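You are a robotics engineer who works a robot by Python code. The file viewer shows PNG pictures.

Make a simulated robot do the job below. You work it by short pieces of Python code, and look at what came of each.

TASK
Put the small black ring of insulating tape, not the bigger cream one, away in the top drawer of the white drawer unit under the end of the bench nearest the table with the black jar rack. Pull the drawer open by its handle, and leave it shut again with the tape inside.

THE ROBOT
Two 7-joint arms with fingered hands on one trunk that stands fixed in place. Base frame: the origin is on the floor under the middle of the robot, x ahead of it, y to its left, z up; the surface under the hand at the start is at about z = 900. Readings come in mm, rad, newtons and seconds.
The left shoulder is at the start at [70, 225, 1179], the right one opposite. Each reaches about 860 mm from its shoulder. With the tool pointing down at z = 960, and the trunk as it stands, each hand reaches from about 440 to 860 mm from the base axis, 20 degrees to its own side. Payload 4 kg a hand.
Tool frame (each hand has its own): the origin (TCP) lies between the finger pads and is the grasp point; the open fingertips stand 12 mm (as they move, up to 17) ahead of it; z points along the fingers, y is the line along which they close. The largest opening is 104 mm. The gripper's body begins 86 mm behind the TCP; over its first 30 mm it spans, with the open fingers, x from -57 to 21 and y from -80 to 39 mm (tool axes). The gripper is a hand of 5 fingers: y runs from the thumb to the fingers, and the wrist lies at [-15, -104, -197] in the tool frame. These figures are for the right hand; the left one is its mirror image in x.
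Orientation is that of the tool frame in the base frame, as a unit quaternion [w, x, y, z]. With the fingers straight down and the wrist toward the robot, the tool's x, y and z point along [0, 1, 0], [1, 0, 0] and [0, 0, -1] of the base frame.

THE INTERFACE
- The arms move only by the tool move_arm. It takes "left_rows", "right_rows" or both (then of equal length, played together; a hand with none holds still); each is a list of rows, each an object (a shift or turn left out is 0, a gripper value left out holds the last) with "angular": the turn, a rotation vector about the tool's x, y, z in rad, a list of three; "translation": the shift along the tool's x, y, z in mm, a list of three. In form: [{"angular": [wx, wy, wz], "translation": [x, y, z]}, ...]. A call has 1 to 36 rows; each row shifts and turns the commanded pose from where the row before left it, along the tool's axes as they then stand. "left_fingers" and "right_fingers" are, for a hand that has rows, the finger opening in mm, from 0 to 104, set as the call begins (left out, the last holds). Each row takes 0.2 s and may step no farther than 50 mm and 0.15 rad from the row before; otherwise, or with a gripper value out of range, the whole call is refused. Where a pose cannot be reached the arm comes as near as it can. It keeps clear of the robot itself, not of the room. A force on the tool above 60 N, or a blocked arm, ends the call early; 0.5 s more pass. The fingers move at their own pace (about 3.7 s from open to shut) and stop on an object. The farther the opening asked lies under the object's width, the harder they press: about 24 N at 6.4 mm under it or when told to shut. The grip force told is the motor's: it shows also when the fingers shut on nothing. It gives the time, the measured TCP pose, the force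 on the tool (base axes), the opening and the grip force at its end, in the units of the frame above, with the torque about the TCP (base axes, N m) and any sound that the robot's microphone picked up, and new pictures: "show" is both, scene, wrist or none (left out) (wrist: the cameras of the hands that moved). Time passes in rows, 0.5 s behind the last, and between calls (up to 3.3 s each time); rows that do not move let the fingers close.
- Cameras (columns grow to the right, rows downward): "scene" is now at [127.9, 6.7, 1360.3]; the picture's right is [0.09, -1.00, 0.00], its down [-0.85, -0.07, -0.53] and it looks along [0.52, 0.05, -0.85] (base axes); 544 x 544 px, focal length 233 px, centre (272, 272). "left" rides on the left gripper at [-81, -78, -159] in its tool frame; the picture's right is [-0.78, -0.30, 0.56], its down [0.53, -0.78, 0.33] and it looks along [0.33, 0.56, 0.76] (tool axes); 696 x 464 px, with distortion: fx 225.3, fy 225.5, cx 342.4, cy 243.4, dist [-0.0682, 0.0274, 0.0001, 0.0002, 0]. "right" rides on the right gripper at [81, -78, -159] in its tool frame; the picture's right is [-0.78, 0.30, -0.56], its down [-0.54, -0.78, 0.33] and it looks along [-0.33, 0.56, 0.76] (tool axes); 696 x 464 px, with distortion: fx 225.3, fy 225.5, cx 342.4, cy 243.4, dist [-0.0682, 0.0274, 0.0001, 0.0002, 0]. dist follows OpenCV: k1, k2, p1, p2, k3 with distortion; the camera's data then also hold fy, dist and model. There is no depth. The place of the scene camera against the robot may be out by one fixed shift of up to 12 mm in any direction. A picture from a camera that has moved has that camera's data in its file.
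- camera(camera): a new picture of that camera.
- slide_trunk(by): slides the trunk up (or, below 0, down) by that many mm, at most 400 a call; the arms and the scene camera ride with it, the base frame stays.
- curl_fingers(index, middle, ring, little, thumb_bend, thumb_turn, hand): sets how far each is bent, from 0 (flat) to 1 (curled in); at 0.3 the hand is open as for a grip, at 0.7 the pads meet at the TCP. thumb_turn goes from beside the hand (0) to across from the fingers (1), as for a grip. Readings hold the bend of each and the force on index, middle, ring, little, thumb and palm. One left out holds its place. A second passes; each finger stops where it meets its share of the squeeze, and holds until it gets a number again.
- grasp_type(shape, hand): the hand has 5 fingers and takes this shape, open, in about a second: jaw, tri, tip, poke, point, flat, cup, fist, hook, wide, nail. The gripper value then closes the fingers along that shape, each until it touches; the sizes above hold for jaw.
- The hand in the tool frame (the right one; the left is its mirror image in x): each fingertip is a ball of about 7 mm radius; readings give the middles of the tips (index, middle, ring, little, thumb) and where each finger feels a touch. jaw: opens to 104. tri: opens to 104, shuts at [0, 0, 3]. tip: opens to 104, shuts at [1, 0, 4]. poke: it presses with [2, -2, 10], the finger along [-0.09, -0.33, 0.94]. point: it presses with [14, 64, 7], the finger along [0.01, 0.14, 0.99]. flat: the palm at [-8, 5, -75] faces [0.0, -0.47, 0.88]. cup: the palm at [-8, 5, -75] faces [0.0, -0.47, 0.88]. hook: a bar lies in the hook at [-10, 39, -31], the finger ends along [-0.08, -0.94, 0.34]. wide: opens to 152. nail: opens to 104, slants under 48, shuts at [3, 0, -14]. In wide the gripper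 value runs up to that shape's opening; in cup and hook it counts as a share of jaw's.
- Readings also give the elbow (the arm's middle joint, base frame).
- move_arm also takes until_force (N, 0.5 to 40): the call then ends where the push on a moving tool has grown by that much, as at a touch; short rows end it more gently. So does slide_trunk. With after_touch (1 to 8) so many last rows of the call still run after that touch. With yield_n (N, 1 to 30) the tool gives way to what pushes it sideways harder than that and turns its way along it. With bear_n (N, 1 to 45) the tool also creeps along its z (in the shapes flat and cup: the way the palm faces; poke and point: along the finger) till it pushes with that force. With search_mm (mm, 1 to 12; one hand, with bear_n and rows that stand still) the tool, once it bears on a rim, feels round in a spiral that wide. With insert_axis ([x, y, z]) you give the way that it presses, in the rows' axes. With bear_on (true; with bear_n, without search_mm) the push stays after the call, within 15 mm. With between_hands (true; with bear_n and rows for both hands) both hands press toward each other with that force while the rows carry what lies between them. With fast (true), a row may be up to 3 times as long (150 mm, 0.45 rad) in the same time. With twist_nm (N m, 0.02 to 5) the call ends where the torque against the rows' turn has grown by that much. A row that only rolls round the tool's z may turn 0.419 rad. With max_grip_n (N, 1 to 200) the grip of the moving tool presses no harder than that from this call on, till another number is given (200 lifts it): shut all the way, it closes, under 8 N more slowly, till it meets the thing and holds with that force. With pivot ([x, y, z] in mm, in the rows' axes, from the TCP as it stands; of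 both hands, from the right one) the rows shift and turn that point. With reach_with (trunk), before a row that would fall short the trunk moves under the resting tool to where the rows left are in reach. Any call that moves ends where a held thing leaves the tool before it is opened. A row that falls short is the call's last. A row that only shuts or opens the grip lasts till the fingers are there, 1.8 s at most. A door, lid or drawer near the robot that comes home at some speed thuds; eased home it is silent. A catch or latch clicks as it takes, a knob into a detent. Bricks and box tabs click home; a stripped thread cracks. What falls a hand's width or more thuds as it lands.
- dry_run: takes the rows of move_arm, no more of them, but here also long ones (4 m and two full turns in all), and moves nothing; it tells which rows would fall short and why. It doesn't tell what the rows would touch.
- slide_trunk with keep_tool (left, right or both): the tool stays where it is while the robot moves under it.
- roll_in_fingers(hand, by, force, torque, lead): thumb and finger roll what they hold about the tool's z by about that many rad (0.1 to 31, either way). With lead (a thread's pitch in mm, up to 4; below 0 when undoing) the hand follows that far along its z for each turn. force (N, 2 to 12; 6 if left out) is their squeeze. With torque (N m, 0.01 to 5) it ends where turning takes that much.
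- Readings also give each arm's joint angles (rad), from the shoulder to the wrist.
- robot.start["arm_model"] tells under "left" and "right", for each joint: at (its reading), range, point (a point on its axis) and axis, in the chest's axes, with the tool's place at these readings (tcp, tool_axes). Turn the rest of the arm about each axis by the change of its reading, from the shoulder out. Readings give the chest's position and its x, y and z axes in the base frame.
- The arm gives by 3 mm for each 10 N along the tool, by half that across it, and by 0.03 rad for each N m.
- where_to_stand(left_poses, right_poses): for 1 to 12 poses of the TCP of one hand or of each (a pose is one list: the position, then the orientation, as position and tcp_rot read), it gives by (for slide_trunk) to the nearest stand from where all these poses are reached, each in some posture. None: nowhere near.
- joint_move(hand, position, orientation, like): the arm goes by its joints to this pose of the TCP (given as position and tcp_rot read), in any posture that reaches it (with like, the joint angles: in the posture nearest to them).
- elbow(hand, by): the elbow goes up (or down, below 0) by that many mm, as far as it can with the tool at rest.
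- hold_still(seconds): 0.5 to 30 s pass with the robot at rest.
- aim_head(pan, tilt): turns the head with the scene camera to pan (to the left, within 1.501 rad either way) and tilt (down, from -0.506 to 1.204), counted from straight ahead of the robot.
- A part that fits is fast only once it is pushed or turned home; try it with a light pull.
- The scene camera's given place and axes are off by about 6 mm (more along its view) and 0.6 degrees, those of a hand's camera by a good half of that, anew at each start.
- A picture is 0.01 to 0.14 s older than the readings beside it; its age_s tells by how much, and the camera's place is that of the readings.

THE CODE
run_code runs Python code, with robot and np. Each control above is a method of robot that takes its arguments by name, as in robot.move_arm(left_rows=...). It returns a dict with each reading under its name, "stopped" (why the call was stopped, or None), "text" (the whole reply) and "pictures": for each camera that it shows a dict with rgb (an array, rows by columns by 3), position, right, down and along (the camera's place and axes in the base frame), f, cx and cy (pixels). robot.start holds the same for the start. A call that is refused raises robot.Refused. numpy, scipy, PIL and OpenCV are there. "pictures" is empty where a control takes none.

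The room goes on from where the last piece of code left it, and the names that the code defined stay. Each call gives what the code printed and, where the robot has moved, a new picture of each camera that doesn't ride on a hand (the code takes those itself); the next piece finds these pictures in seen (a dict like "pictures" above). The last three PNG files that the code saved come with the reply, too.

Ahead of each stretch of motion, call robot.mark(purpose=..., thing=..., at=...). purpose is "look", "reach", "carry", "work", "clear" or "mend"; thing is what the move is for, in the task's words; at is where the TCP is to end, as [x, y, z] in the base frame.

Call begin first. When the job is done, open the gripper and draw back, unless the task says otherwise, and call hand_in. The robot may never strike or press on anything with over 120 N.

Request:
begin()

```text
The code runs in /workdir/runs/start0.
time: 0.0
left_position: [577.1, 198.4, 1084.1]
left_tcp_rot: [0.0, 0.707, 0.707, 0.0]
left_wrist_force: [0.0, -0.1, -0.3]
left_wrist_torque: [0.0, 0.0, 0.02]
left_gripper_width: 103.9
left_grasp_force: 0.1
left_shape: jaw
left_bend: [0.3, 0.3, 0.3, 0.3, 0.3, 0.97]
left_finger forces: [0.1, 0.0, 0.0, 0.0, 0.0, 0.1]
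left_fingertips: [[-5.5, 57.9, 2.9], [11.1, 58.6, 3.8], [28.0, 59.6, -0.2], [42.8, 56.5, -18.7], [0.0, -59.6, 1.9]]
left_joint angles: [1.033, 0.428, -0.419, 1.855, 0.588, -2.004, 0.546]
left_elbow: [340.3, 354.6, 1039.9]
right_position: [486.6, -229.0, 1183.9]
right_tcp_rot: [0.0, 0.707, 0.707, 0.0]
right_wrist_force: [0.5, -0.2, -0.5]
right_wrist_torque: [0.01, 0.01, -0.01]
right_gripper_width: 103.7
right_grasp_force: 0.0
right_shape: jaw
right_bend: [0.3, 0.3, 0.3, 0.3, 0.3, 0.97]
right_finger forces: [0.0, 0.0, 0.1, 0.0, 0.0, 0.0]
right_fingertips: [[6.3, 57.9, 3.4], [-11.2, 58.6, 3.7], [-27.9, 58.6, 0.3], [-42.9, 57.3, -18.7], [-0.3, -58.9, 2.1]]
right_joint angles: [1.459, 0.81, -0.693, 2.026, 1.21, -2.011, 0.909]
right_elbow: [304.6, -455.1, 1167.6]
trunk travel left (down, up): [-674.0, 266.0]
chest position: [0.1, -0.4, 1179.7]
chest axes: [[1.0, 0.0, -0.0002], [0.0, 1.0, 0.0], [0.0002, 0.0, 1.0]]
head pan, tilt: [0.086, 1.018]
at 0 s; pictures: scene
```

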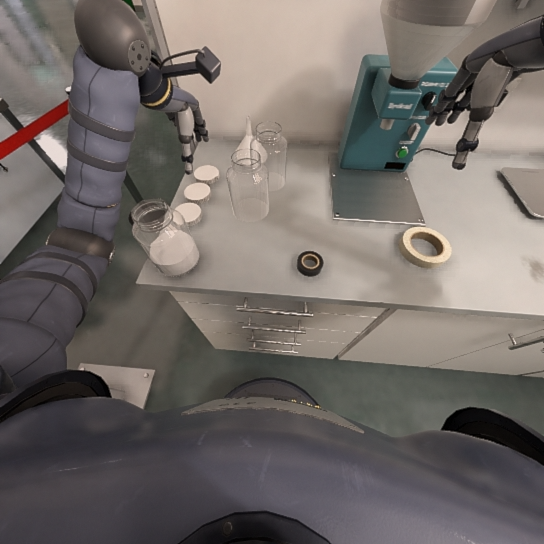

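```python
from PIL import Image
import cv2
def save(p,name,scale=2,crop=None):
    im=Image.fromarray(np.asarray(p['rgb']).astype(np.uint8))
    if crop: im=im.crop(crop)
    im=im.resize((int(im.width*scale),int(im.height*scale)),Image.LANCZOS); im.save(name)
s=robot.start
print(s.keys())
print({k:v for k,v in s['pictures']['scene'].items() if k!='rgb'})
print(s['arm_model'])
S0=s['pictures']['scene']
save(S0,'s0.png',2.4)
l=robot.camera(camera='left'); r=robot.camera(camera='right')
L0=l['pictures']['left'];R0=r['pictures']['right']
save(L0,'l0.png',2);save(R0,'r0.png',2)
print({k:v for k,v in L0.items() if k!='rgb'})
print({k:v for k,v in R0.items() if k!='rgb'})
```

```text
dict_keys(['stopped', 'text', 'time', 'left_position', 'left_tcp_rot', 'left_wrist_force', 'left_wrist_torque', 'left_gripper_width', 'left_grasp_force', 'left_shape', 'left_bend', 'left_finger forces', 'left_fingertips', 'left_joint angles', 'left_elbow', 'right_position', 'right_tcp_rot', 'right_wrist_force', 'right_wrist_torque', 'right_gripper_width', 'right_grasp_force', 'right_shape', 'right_bend', 'right_finger forces', 'right_fingertips', 'right_joint angles', 'right_elbow', 'trunk travel left (down, up)', 'chest position', 'chest axes', 'head pan, tilt', 'pictures', 'arm_model'])
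{'position': array([ 127.9,    6.7, 1360.3]), 'right': array([ 0.0857, -0.9963,  0.    ]), 'down': array([-0.8478, -0.0729, -0.5253]), 'along': array([ 0.5234,  0.0451, -0.8509]), 'f': 232.7, 'cx': 272.0, 'cy': 272.0, 'age_s': 0.035}
{'left': {'at': [1.03358, 0.42743, -0.41888, 1.85563, 0.58905, -2.00294, 0.54664], 'range': [[-1.15192, 2.96706], [-0.40143, 2.56563], [-2.56563, 2.56563], [0.03491, 2.51327], [-2.86234, 2.86234], [-2.00713, 2.00713], [-3.00197, 3.00197]], 'point': [[69.8, 155.0, 0.1], [69.8, 225.0, 0.1], [147.2, 266.1, -46.0], [340.1, 354.4, -139.6], [395.0, 313.5, -65.1], [472.5, 214.1, 103.8], [505.6, 214.1, 59.9]], 'axis': [[0.0, -1.0, 0.0], [0.5116, 0.0, 0.8592], [-0.782, -0.4145, 0.4656], [0.1173, -0.8314, -0.5432], [-0.3678, 0.4717, -0.8014], [-0.4149, -0.8545, -0.3125], [-0.6016, 0.0, 0.7988]], 'slides': [False, False, False, False, False, False, False], 'tcp': [576.9, 199.0, -93.4], 'tool_axes': [[-0.0002, 1.0, -0.0002], [1.0, 0.0002, -0.0002], [-0.0002, -0.0002, -1.0]]}, 'right': {'at': [1.45857, 0.80948, -0.69237, 2.0265, 1.20969, -2.0101, 0.90844], 'range': [[-1.15192, 2.96706], [-0.40143, 2.56563], [-2.56563, 2.56563], [0.03491, 2.51327], [-2.86234, 2.86234], [-2.00713, 2.00713], [-3.00197, 3.00197]], 'point': [[69.8, -155.0, 0.1], [69.8, -225.0, 0.1], [137.6, -296.6, -7.6], [306.9, -455.1, -11.1], [342.7, -393.4, 60.7], [382.3, -242.9, 202.9], [415.4, -242.9, 158.9]], 'axis': [[0.0, -1.0, 0.0], [-0.1119, 0.0, -0.9937], [0.6855, -0.724, -0.0772], [-0.4824, -0.531, 0.6967], [0.188, 0.714, 0.6744], [0.6299, -0.6145, 0.4749], [0.602, 0.0001, -0.7985]], 'slides': [False, False, False, False, False, False, False], 'tcp': [486.8, -227.9, 5.6], 'tool_axes': [[-0.0005, 1.0, -0.0003], [1.0, 0.0005, 0.0003], [0.0003, -0.0003, -1.0]]}}
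{'position': array([ 498.2,  117. , 1243.9]), 'right': array([-0.2961, -0.7767, -0.556 ]), 'down': array([-0.777 ,  0.5344, -0.3327]), 'along': array([ 0.5555,  0.3335, -0.7617]), 'f': 225.3, 'cx': 342.4, 'cy': 243.4, 'fy': 225.5, 'dist': array([-0.0682,  0.0274,  0.0001,  0.0002,  0.    ]), 'model': 'radial', 'age_s': 0.049}
{'position': array([ 407.3, -146.1, 1343. ]), 'right': array([ 0.297 , -0.7752,  0.5576]), 'down': array([-0.7761, -0.5361, -0.3318]), 'along': array([ 0.5563, -0.3342, -0.7608]), 'f': 225.3, 'cx': 342.4, 'cy': 243.4, 'fy': 225.5, 'dist': array([-0.0682,  0.0274,  0.0001,  0.0002,  0.    ]), 'model': 'radial', 'age_s': 0.049}
at 0 s; pictures: s0.png, l0.png, r0.png
```

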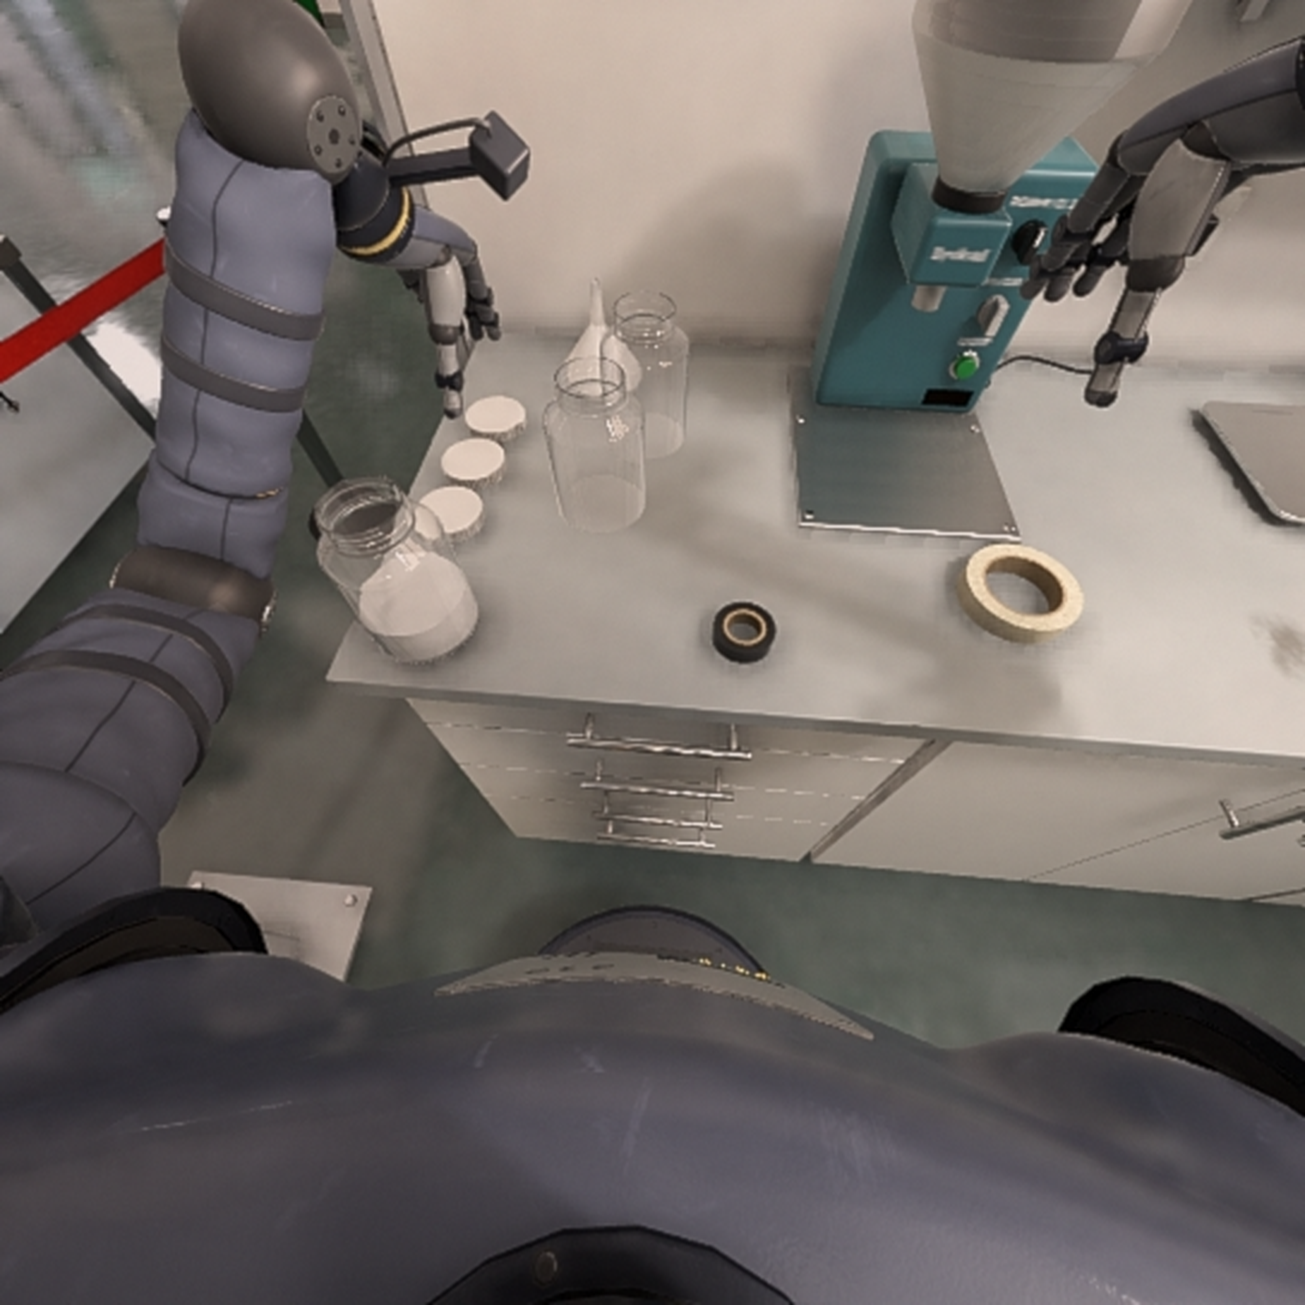

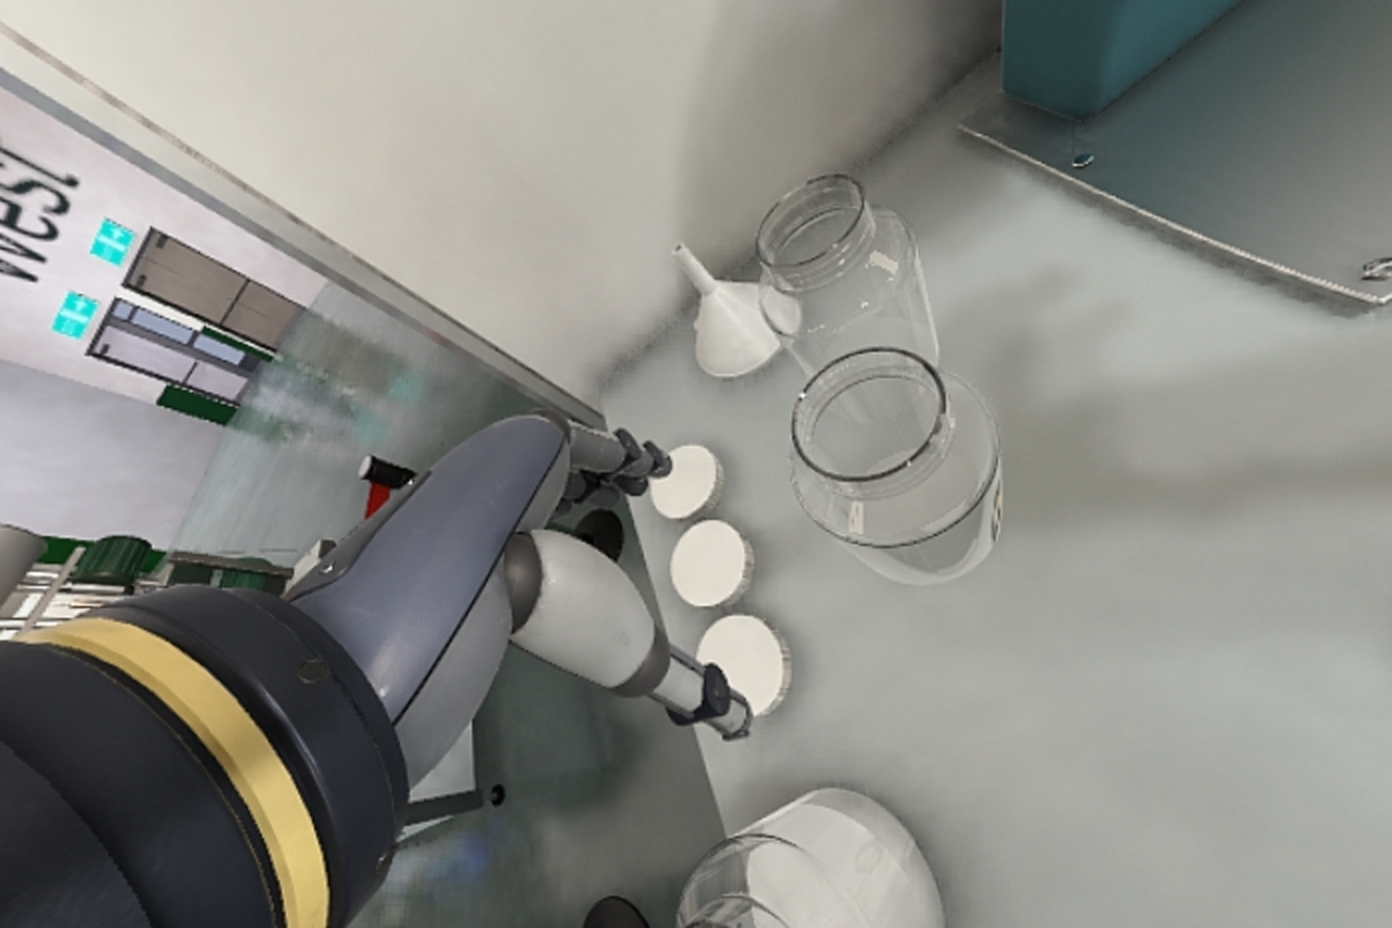

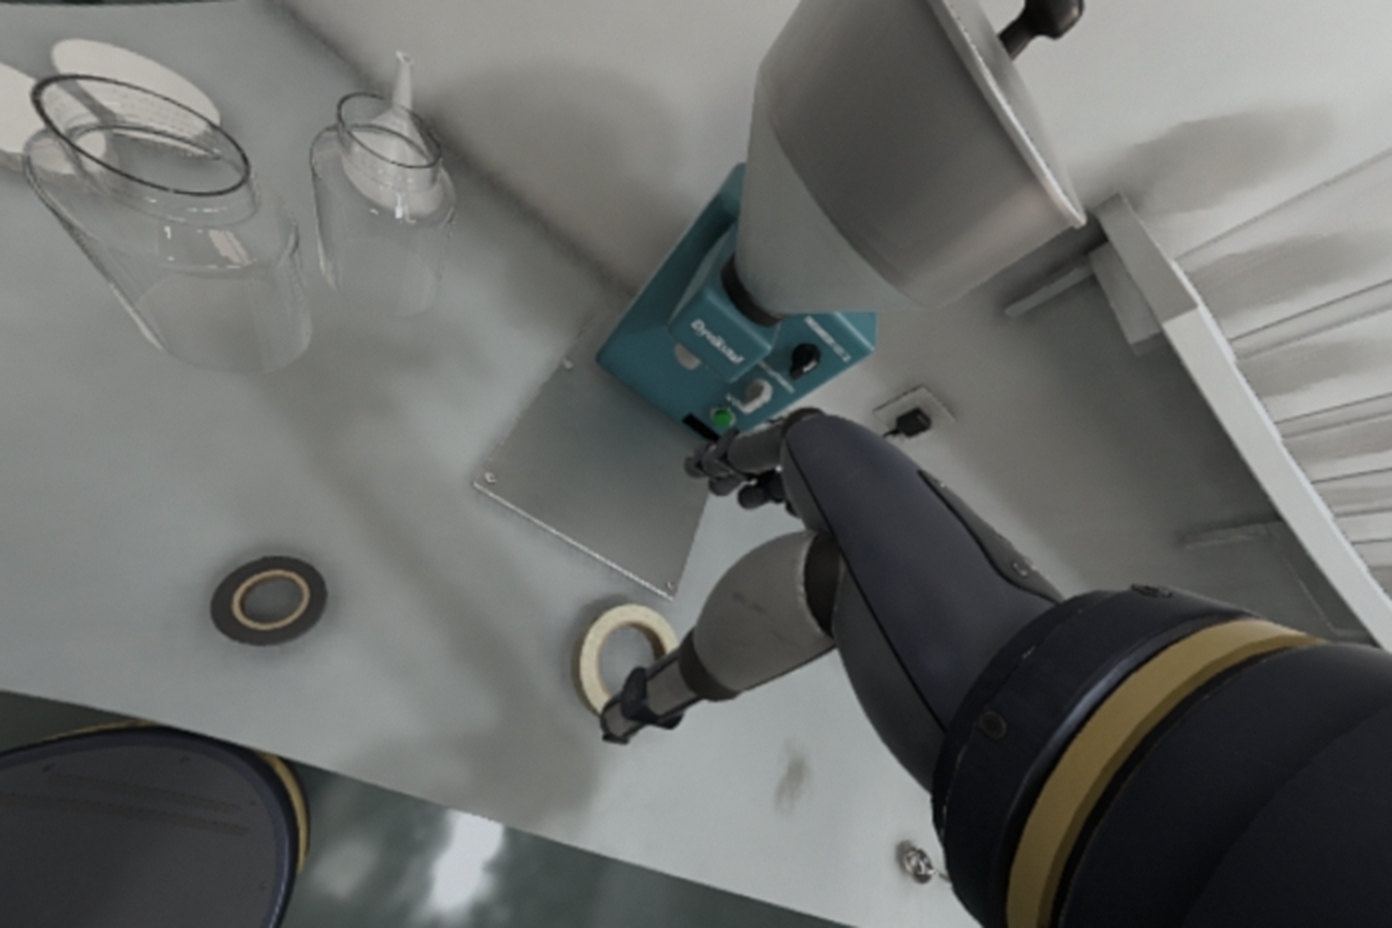

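```python
def ray(p,u,v):
    if 'dist' in p and p.get('dist') is not None:
        K=np.array([[p['f'],0,p['cx']],[0,p.get('fy',p['f']),p['cy']],[0,0,1]])
        x,y=cv2.undistortPointsIter(np.array([[[u,v]]],float),K,np.array(p['dist'],float),None,None,(3,100,1e-9))[0,0]
    else:
        x=(u-p['cx'])/p['f'];y=(v-p['cy'])/p['f']
    d=np.array(p['along'])+x*np.array(p['right'])+y*np.array(p['down'])
    return np.array(p['position'],float),d/np.linalg.norm(d)
def hit(p,u,v,z=900,ax=2):
    o,d=ray(p,u,v);return o+d*(z-o[ax])/d[ax]
def tri(*obs):
    A=np.zeros((3,3));b=np.zeros(3);rs=[ray(*o) for o in obs]
    for o,d in rs:
        M=np.eye(3)-np.outer(d,d);A+=M;b+=M@o
    X=np.linalg.solve(A,b)
    return X.round(1),[round(float(np.linalg.norm(np.cross(X-o,d))),1) for o,d in rs]
def proj(p,X):
    d=np.array(X,float)-p['position'];x=d@p['right']/(d@p['along']);y=d@p['down']/(d@p['along'])
    if p.get('dist') is not None:
        k1,k2,p1,p2,k3=p['dist'];r2=x*x+y*y;k=1+k1*r2+k2*r2*r2
        x,y=x*k+2*p1*x*y+p2*(r2+2*x*x),y*k+p1*(r2+2*y*y)+2*p2*x*y
    return np.array([p['cx']+p['f']*x,p['cy']+p.get('fy',p['f'])*y])
print('tape',tri((S0,744/2.4,626/2.4),(R0,270/2,599/2)))
print('plate corner',tri((S0,798/2.4,527/2.4),(R0,474/2,485/2),(L0,1385/2,303/2)))
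print('plate corner',tri((S0,1021/2.4,540/2.4),(R0,673/2,599/2)))
for uv in [(328,680),(700,708),(1300,757)]: print(hit(S0,uv[0]/2.4,uv[1]/2.4))
for uv in [(0,691),(400,792),(850,926)]: print(hit(R0,uv[0]/2,uv[1]/2))
save(S0,'s0c.png',7,(160,240,360,380))
robot.mark(purpose='look',thing='table with the black jar rack',at=s['left_position'])
a=robot.aim_head(pan=1.3,tilt=0.55)
S1=a['pictures']['scene'];save(S1,'s1.png',2)
```

```text
tape (array([431.1, -58.5, 922.5]), [5.6, 5.6])
plate corner (array([ 590. , -125.8,  902.8]), [8.8, 5.5, 5.3])
plate corner (array([ 593. , -371.1,  898.3]), [6.8, 6.8])
[354.91253856 332.81588656 900.        ]
[355.7232596  -16.90988718 900.        ]
[ 353.23744256 -538.08411121  900.        ]
[345.39324722   5.32055601 900.        ]
[ 346.730011   -211.66431799  900.        ]
[ 347.75754161 -734.67676044  900.        ]
at 2 s; pictures: scene, s0c.png, s1.png
```

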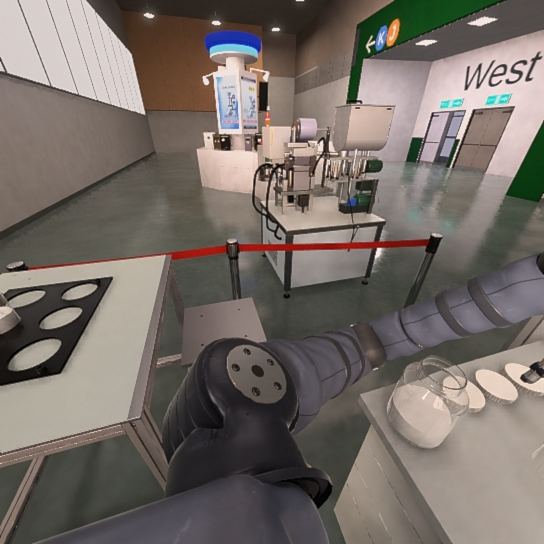

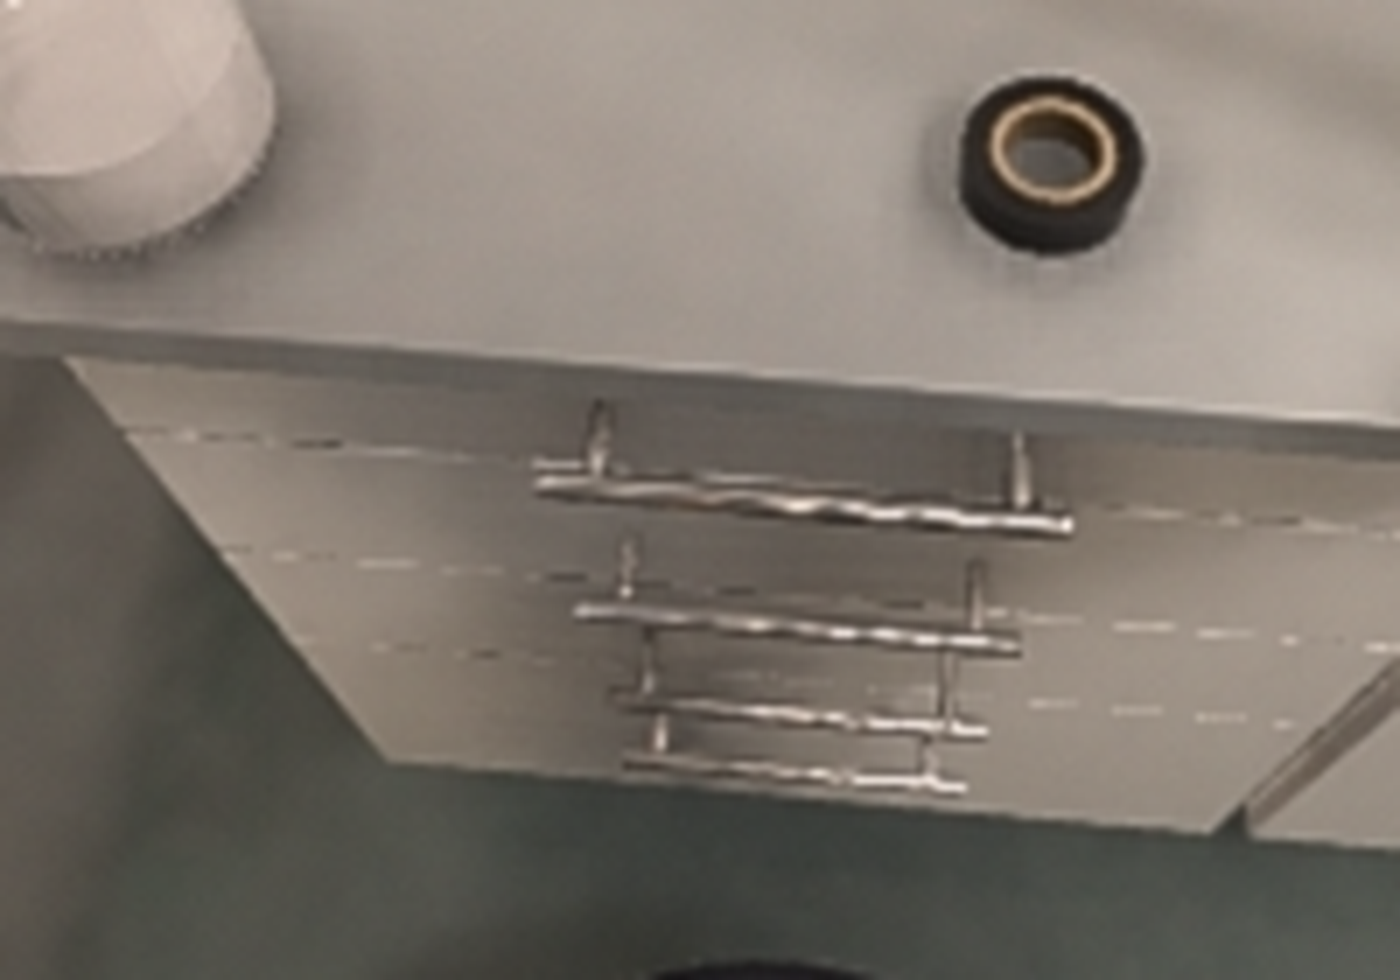

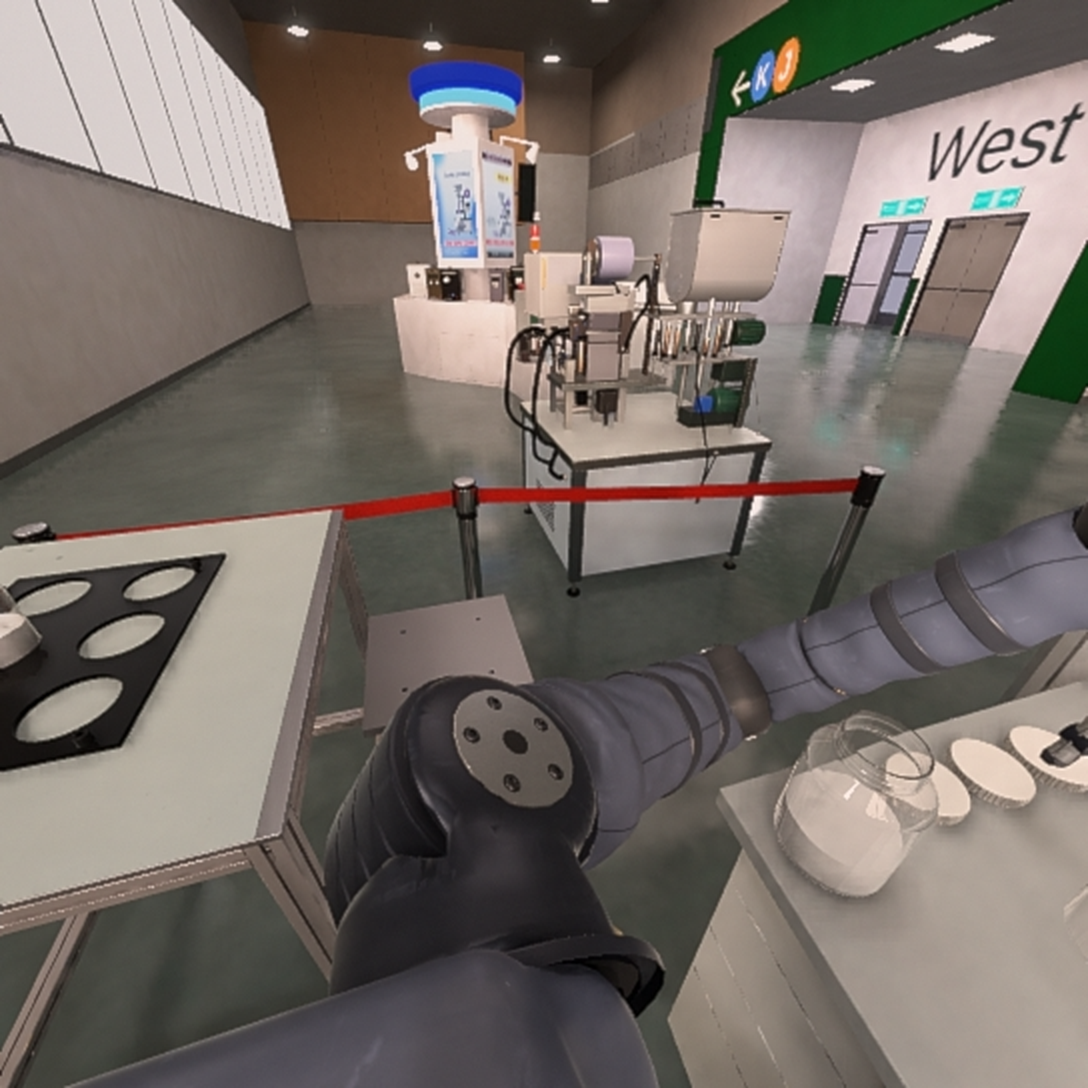

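```python
print({k:v for k,v in S1.items() if k!='rgb'})
robot.mark(purpose='look',thing='top drawer and black tape',at=s['left_position'])
a=robot.aim_head(pan=0.0,tilt=1.15)
S2=a['pictures']['scene'];save(S2,'s2.png',2.4)
print({k:v for k,v in S2.items() if k!='rgb'})
save(S2,'s2c.png',5,(110,200,390,360))
save(S1,'s1c.png',6,(320,380,460,544))
for uv in [(342,510),(278,836)]: print('table',hit(S1,uv[0]/2,uv[1]/2),hit(S1,uv[0]/2,uv[1]/2,750))
```

```text
{'position': array([  78.2,  101.2, 1403.8]), 'right': array([ 9.638e-01, -2.667e-01, -2.000e-04]), 'down': array([-0.1398, -0.5045, -0.8521]), 'along': array([ 0.2272,  0.8212, -0.5235]), 'f': 232.7, 'cx': 272.0, 'cy': 272.0, 'age_s': 0.05}
{'position': array([ 1.1710e+02, -1.0000e-01,  1.3507e+03]), 'right': array([-8.e-04, -1.e+00,  0.e+00]), 'down': array([-9.126e-01,  8.000e-04, -4.088e-01]), 'along': array([ 4.088e-01, -3.000e-04, -9.126e-01]), 'f': 232.7, 'cx': 272.0, 'cy': 272.0, 'age_s': 0.027}
table [-119.43626424 1165.04877139  900.        ] [-178.27993164 1481.79612293  750.        ]
table [-117.68726772  414.09684355  900.        ] [-176.0101938   507.25787279  750.        ]
at 4 s; pictures: scene, s2.png, s2c.png, s1c.png
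```

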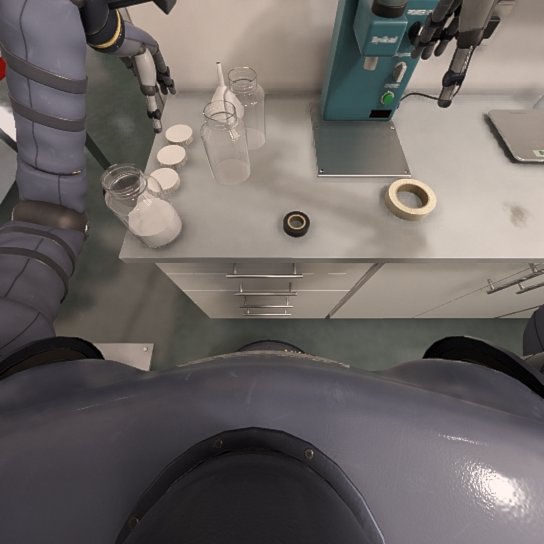

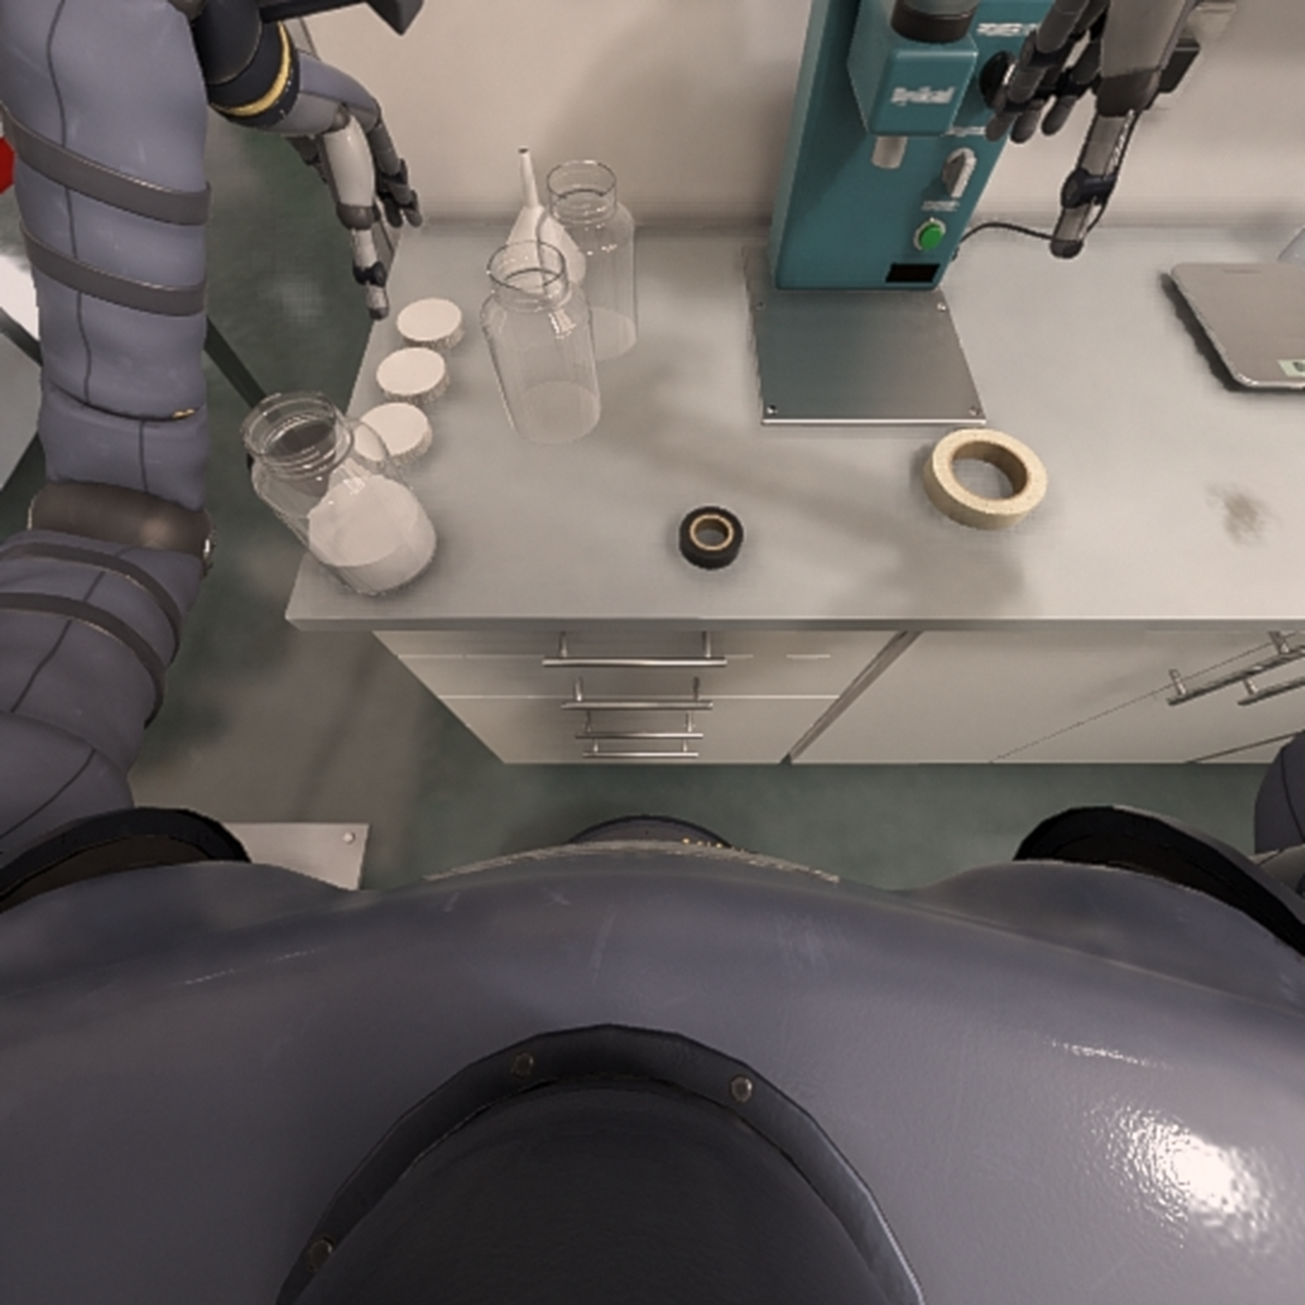

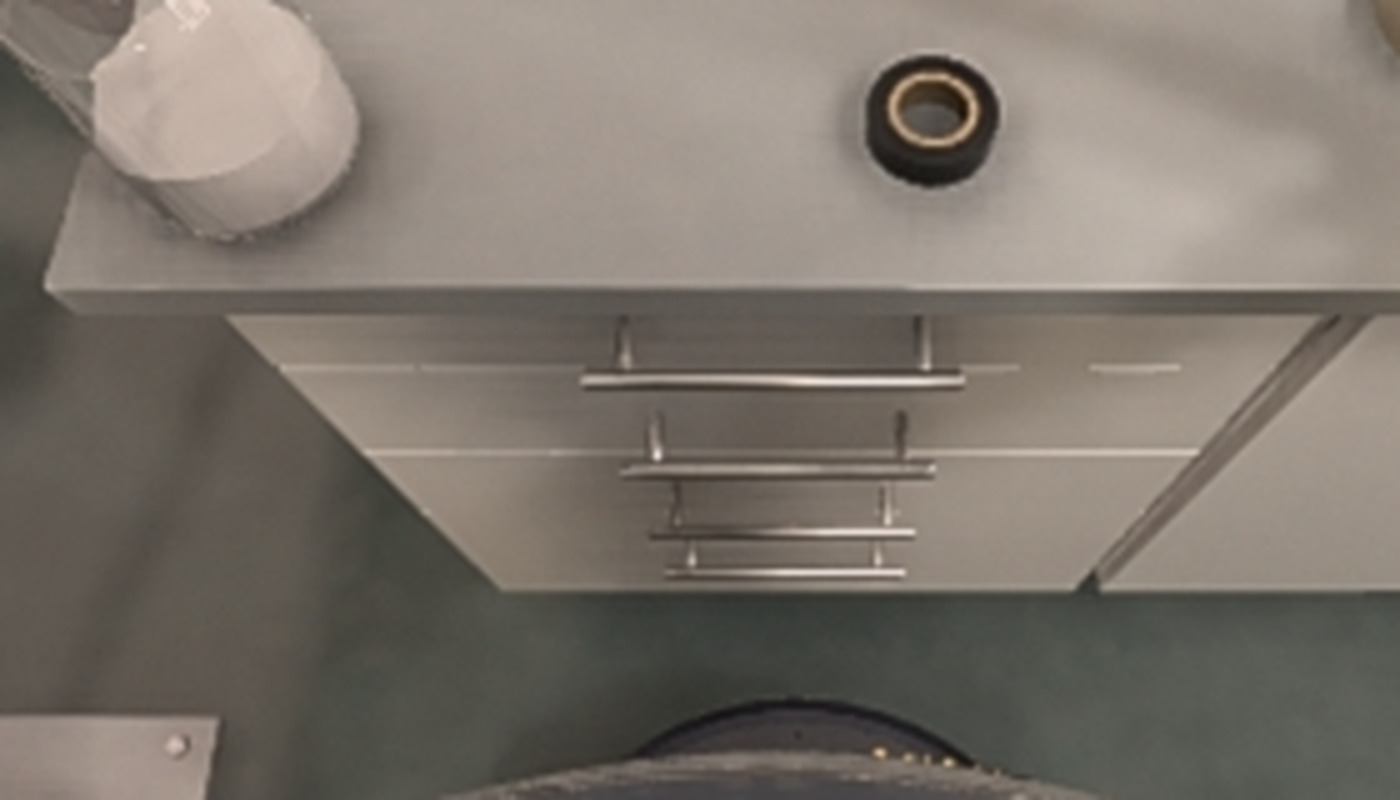

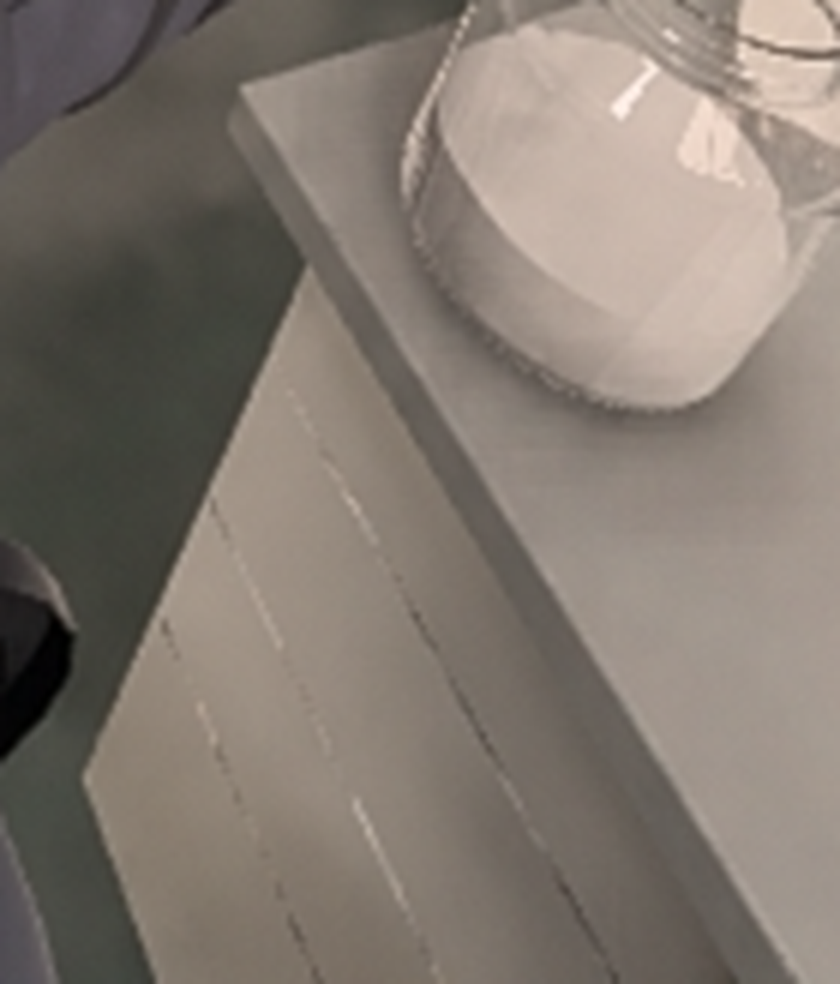

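```python
c2=lambda u,v:(S2,110+u/5-0.0,200+v/5)
c1=lambda u,v:(S1,320+u/6,380+v/6)
c0=lambda u,v:(S0,160+u/7,240+v/7)
print('bench corner',tri(c2(45,288),c1(241,88)),hit(*c2(45,288)),hit(*c1(241,88)))
print('bench lower corner',tri(c2(75,315),c1(229,128)),hit(*c2(75,315),z=354,ax=0))
print('unit bottom',tri(c2(500,590),c1(84,778)))
print('gap2',tri(c2(366,452),c1(210,495)))
print('gap1',tri(c2(279,366),c1(268,350)))
for xf in (370,380,390,400):
    print('front x',xf)
    for n,uv in dict(topvis=(226,316),gap1=(279,366),gap2=(366,452),gap3=(425,512),bot=(500,590),botR=(1078,590),gap2R=(1198,452),post2L=(655,412),post2R=(902,412)).items():
        print('  ',n,hit(*c2(*uv),z=xf,ax=0).round())
    p=hit(*c0(603,403),z=xf,ax=0);print('   post1 S0',p.round())
    print('   bar',hit(*c2(581,380),z=p[2]).round(),hit(*c2(965,380),z=p[2]).round())
    p=hit(*c2(655,414),z=xf,ax=0)
    print('   bar2',hit(*c2(620,470),z=p[2]).round(),hit(*c2(935,470),z=p[2]).round())
print('tape',[hit(*c2(*uv),z=919).round(1) for uv in [(932,108),(866,112),(999,112),(932,56)]],hit(*c2(932,186)))
print([hit(R0,uv[0]/2,uv[1]/2,z=919).round(1) for uv in [(270,599),(211,605),(328,595),(275,556),(265,645)]])
print('base',hit(*c2(800,698),z=0),hit(*c2(800,698),z=200),hit(*c2(800,698),z=800))
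print('chest',hit(*c2(800,752),z=1200),hit(*c2(800,752),z=1000),hit(*c2(800,752),z=800))
```

```text
bench corner (array([359.2, 345.1, 883.1]), [3.0, 3.0]) [353.70018472 333.69510561 900.        ] [346.82690496 336.43803965 900.        ]
bench lower corner (array([354.6, 340.5, 865.5]), [2.7, 2.7]) [354.         336.32444904 872.85781382]
unit bottom (array([371.5, 300.7, 225. ]), [4.6, 4.6])
gap2 (array([395.6, 317.5, 562.1]), [2.6, 2.6])
gap1 (array([397.5, 320.2, 706.2]), [4.2, 4.2])
front x 370
   topvis [370. 286. 839.]
   gap1 [370. 285. 779.]
   gap2 [370. 286. 641.]
   gap3 [370. 288. 508.]
   bot [370. 294. 252.]
   botR [ 370. -256.  250.]
   gap2R [ 370. -251.  640.]
   post2L [370.  91. 711.]
   post2R [370. -55. 711.]
   post1 S0 [370.  92. 837.]
   bar [337. 110. 837.] [336. -75. 837.]
   bar2 [335. 110. 708.] [335. -73. 708.]
front x 380
   topvis [380. 297. 819.]
   gap1 [380. 296. 756.]
   gap2 [380. 297. 613.]
   gap3 [380. 300. 474.]
   bot [380. 306. 208.]
   botR [ 380. -266.  206.]
   gap2R [ 380. -261.  612.]
   post2L [380.  95. 686.]
   post2R [380. -57. 686.]
   post1 S0 [380.  95. 816.]
   bar [346. 114. 816.] [346. -78. 816.]
   bar2 [344. 114. 683.] [344. -76. 683.]
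front x 390
   topvis [390. 308. 799.]
   gap1 [390. 308. 734.]
   gap2 [390. 309. 585.]
   gap3 [390. 311. 441.]
   bot [390. 318. 165.]
   botR [ 390. -276.  163.]
   gap2R [ 390. -271.  584.]
   post2L [390.  98. 661.]
   post2R [390. -59. 660.]
   post1 S0 [390.  99. 794.]
   bar [355. 119. 794.] [355. -81. 794.]
   bar2 [352. 119. 657.] [352. -79. 657.]
front x 400
   topvis [400. 320. 779.]
   gap1 [400. 319. 711.]
   gap2 [400. 320. 557.]
   gap3 [400. 323. 408.]
   bot [400. 329. 121.]
   botR [ 400. -286.  119.]
   gap2R [ 400. -281.  556.]
   post2L [400. 102. 635.]
   post2R [400. -61. 635.]
   post1 S0 [400. 102. 773.]
   bar [364. 123. 773.] [364. -84. 773.]
   bar2 [361. 123. 632.] [361. -81. 632.]
tape [array([434.8, -55.3, 919. ]), array([432.6, -25.5, 919. ]), array([432.6, -85.3, 919. ]), array([463.8, -56.5, 919. ])] [405.68407454 -55.82487137 900.        ]
[array([428.7, -63. , 919. ]), array([412.4, -38.7, 919. ]), array([446.2, -91. , 919. ]), array([455. , -46.7, 919. ]), array([402.3, -79.5, 919. ])]
base [305.28645708  11.06745045   0.        ] [277.42143049   9.41387076 200.        ] [193.82635072   4.45313168 800.        ]
chest [1.31639940e+02 1.12879241e+00 1.20000000e+03] [ 150.93647732    2.75957199 1000.        ] [170.23301414   4.39035156 800.        ]
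at 4 s; pictures: none, as the robot has not moved
```

```python
from scipy.spatial.transform import Rotation as Ro, Slerp
import time
def q2R(q): return Ro.from_quat([q[1],q[2],q[3],q[0]]).as_matrix()
def R2q(R):
    q=Ro.from_matrix(R).as_quat();return [float(q[3]),float(q[0]),float(q[1]),float(q[2])]
def Ryz(y,z):
    z=np.array(z,float);z/=np.linalg.norm(z);y=np.array(y,float);y-=z*(y@z);y/=np.linalg.norm(y)
    return np.column_stack([np.cross(y,z),y,z])
def rot(ax,deg): return Ro.from_euler(ax,deg,degrees=True).as_matrix()
RD=Ryz([1,0,0],[0,0,-1])
st=a
def pose(h,s_=None):
    s_=s_ or st
    return np.array(s_[h+'_position'],float),q2R(s_[h+'_tcp_rot'])
def rows_from(P0,poses):
    p,R=P0;out=[]
    for p2,R2 in poses:
        p2=np.array(p2,float)
        out.append({'translation':[float(v) for v in R.T@(p2-p)],'angular':[float(v) for v in Ro.from_matrix(R.T@R2).as_rotvec()]})
        p,R=p2,R2
    return out
t=time.time()
Rg=rot('z',-50)@rot('y',-70)@RD
d=robot.dry_run(left_rows=rows_from(pose('left'),[([400,100,1100],RD),([280,100,900],Rg),([345,40,810],Rg),([260,40,810],Rg),([170,40,810],Rg)]))
print(d,time.time()-t)
t=time.time()
w=robot.where_to_stand(left_poses=[[345,40,810]+R2q(Rg),[170,40,810]+R2q(Rg)])
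print(w,time.time()-t)
```

```text
{'stopped': None, 'text': 'left hand would fall short: row 2, 3, 4, 5 (row 2: joint 4 at its end (1 is at the shoulder); short by 215.0 mm and 1.361 rad; another posture of the arm reaches the last pose; with reach_with the robot looks for a place from which the rows are in reach)\nleft fingertips at the last pose, as now bent (base frame): [[180.0, 19.0, 865.0], [194.0, 29.0, 865.0], [205.0, 43.0, 868.0], [204.0, 67.0, 871.0], [158.0, 55.0, 755.0]]', 'left hand would fall short': 'row 2, 3, 4, 5 (row 2: joint 4 at its end (1 is at the shoulder); short by 215.0 mm and 1.361 rad; another posture of the arm reaches the last pose; with reach_with the robot looks for a place from which the rows are in reach)', 'left fingertips at the last pose, as now bent (base frame)': [[180.0, 19.0, 865.0], [194.0, 29.0, 865.0], [205.0, 43.0, 868.0], [204.0, 67.0, 871.0], [158.0, 55.0, 755.0]], 'pictures': {}} 0.4993414878845215
{'stopped': None, 'text': 'by: 0.0', 'by': 0.0, 'pictures': {}} 0.12301158905029297
at 4 s; pictures: scene
```

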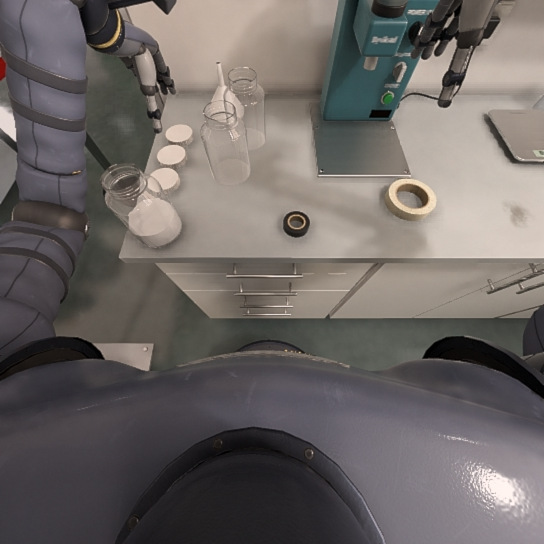

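```python
def wts(h,ps):
    try:
        return robot.where_to_stand(**{h+'_poses':[[float(v) for v in p]+R2q(R) for p,R in ps]}).get('by')
    except robot.Refused as e: return 'ref '+str(e)
Rs=Ryz([0,0,-1],[0,-1,0])
t=time.time()
for z in (1000,900,800,700):
    print(z,[(x,wts('left',[([x,0,z],Rs)])) for x in (260,220,190,160,130,100)],round(time.time()-t))
```

```text
1000 [(260, 100.0), (220, 200.0), (190, 200.0), (160, 200.0), (130, 200.0), (100, 200.0)] 1
900 [(260, 0.0), (220, 100.0), (190, 100.0), (160, 100.0), (130, 100.0), (100, 100.0)] 2
800 [(260, 0.0), (220, 0.0), (190, 0.0), (160, 0.0), (130, 0.0), (100, 0.0)] 2
700 [(260, 0.0), (220, 0.0), (190, 0.0), (160, 0.0), (130, 0.0), (100, 0.0)] 3
at 4 s; pictures: scene
```

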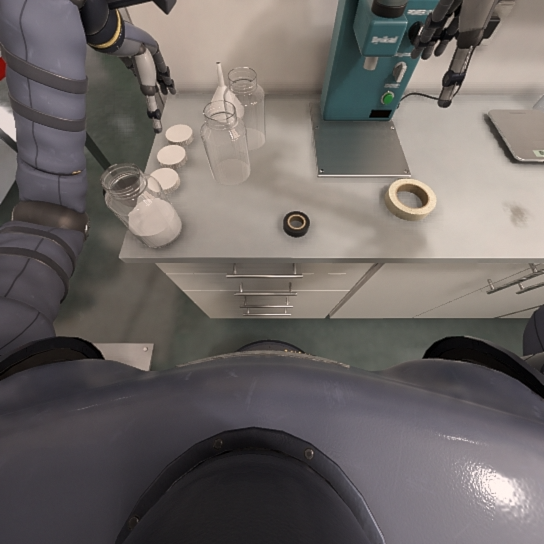

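```python
for z in (1100,1000,900,800,700):
    print(z,[(x,wts('left',[([x,0,z],Rs)])) for x in (100,70,40,0,-40,-80,-120,-180)],round(time.time()-t))
Rs2=Ryz([0,0,1],[0,-1,0])
for z in (1200,1100,1000,900,800,700):
    print(z,[(x,wts('left',[([x,-50,z],Rs2)])) for x in (220,180,140,100,70,40,0,-40,-80,-120,-180)],round(time.time()-t))
save(R0,'r0c.png',5,(0,330,240,464))
for uv in [(0,760),(150,722),(290,770),(310,850),(275,926)]:
    print(hit(R0,uv[0]/2,uv[1]/2,0).round(),hit(R0,uv[0]/2,uv[1]/2,250).round())
print(tri((R0,75,361),c2(800,698)))
```

```text
1100 [(100, -500.0), (70, -500.0), (40, -500.0), (0, -400.0), (-40, None), (-80, None), (-120, None), (-180, -400.0)] 12
1000 [(100, 200.0), (70, 200.0), (40, 200.0), (0, 200.0), (-40, None), (-80, None), (-120, None), (-180, None)] 13
900 [(100, 100.0), (70, 100.0), (40, 100.0), (0, None), (-40, None), (-80, None), (-120, None), (-180, None)] 14
800 [(100, 0.0), (70, 0.0), (40, 0.0), (0, None), (-40, None), (-80, None), (-120, None), (-180, None)] 16
700 [(100, 0.0), (70, 0.0), (40, 0.0), (0, None), (-40, None), (-80, None), (-120, None), (-180, None)] 17
1200 [(220, 100.0), (180, 200.0), (140, -300.0), (100, -400.0), (70, -400.0), (40, -400.0), (0, -400.0), (-40, -300.0), (-80, -400.0), (-120, -400.0), (-180, -400.0)] 18
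1100 [(220, 0.0), (180, 100.0), (140, 200.0), (100, 200.0), (70, 200.0), (40, 200.0), (0, 200.0), (-40, -500.0), (-80, -600.0), (-120, -600.0), (-180, -600.0)] 20
1000 [(220, 0.0), (180, 0.0), (140, 100.0), (100, 100.0), (70, 100.0), (40, 100.0), (0, 100.0), (-40, None), (-80, None), (-120, None), (-180, None)] 21
900 [(220, 0.0), (180, 0.0), (140, 0.0), (100, 0.0), (70, 0.0), (40, 0.0), (0, 0.0), (-40, None), (-80, None), (-120, None), (-180, None)] 22
800 [(220, 0.0), (180, 0.0), (140, 0.0), (100, 0.0), (70, 0.0), (40, 0.0), (0, 0.0), (-40, None), (-80, None), (-120, None), (-180, None)] 24
700 [(220, -100.0), (180, -100.0), (140, -100.0), (100, -100.0), (70, -100.0), (40, -100.0), (0, -100.0), (-40, None), (-80, None), (-120, None), (-180, None)] 25
[141. 236.   0.] [191. 165. 250.]
[219. 126.   0.] [254.  75. 250.]
[ 205. -125.    0.] [ 242. -129.  250.]
[  96. -245.    0.] [ 154. -226.  250.]
[ -10. -266.    0.] [  68. -244.  250.]
(array([262.6,  26.2, 400.1]), [22.5, 22.5])
at 4 s; pictures: scene, r0c.png
```

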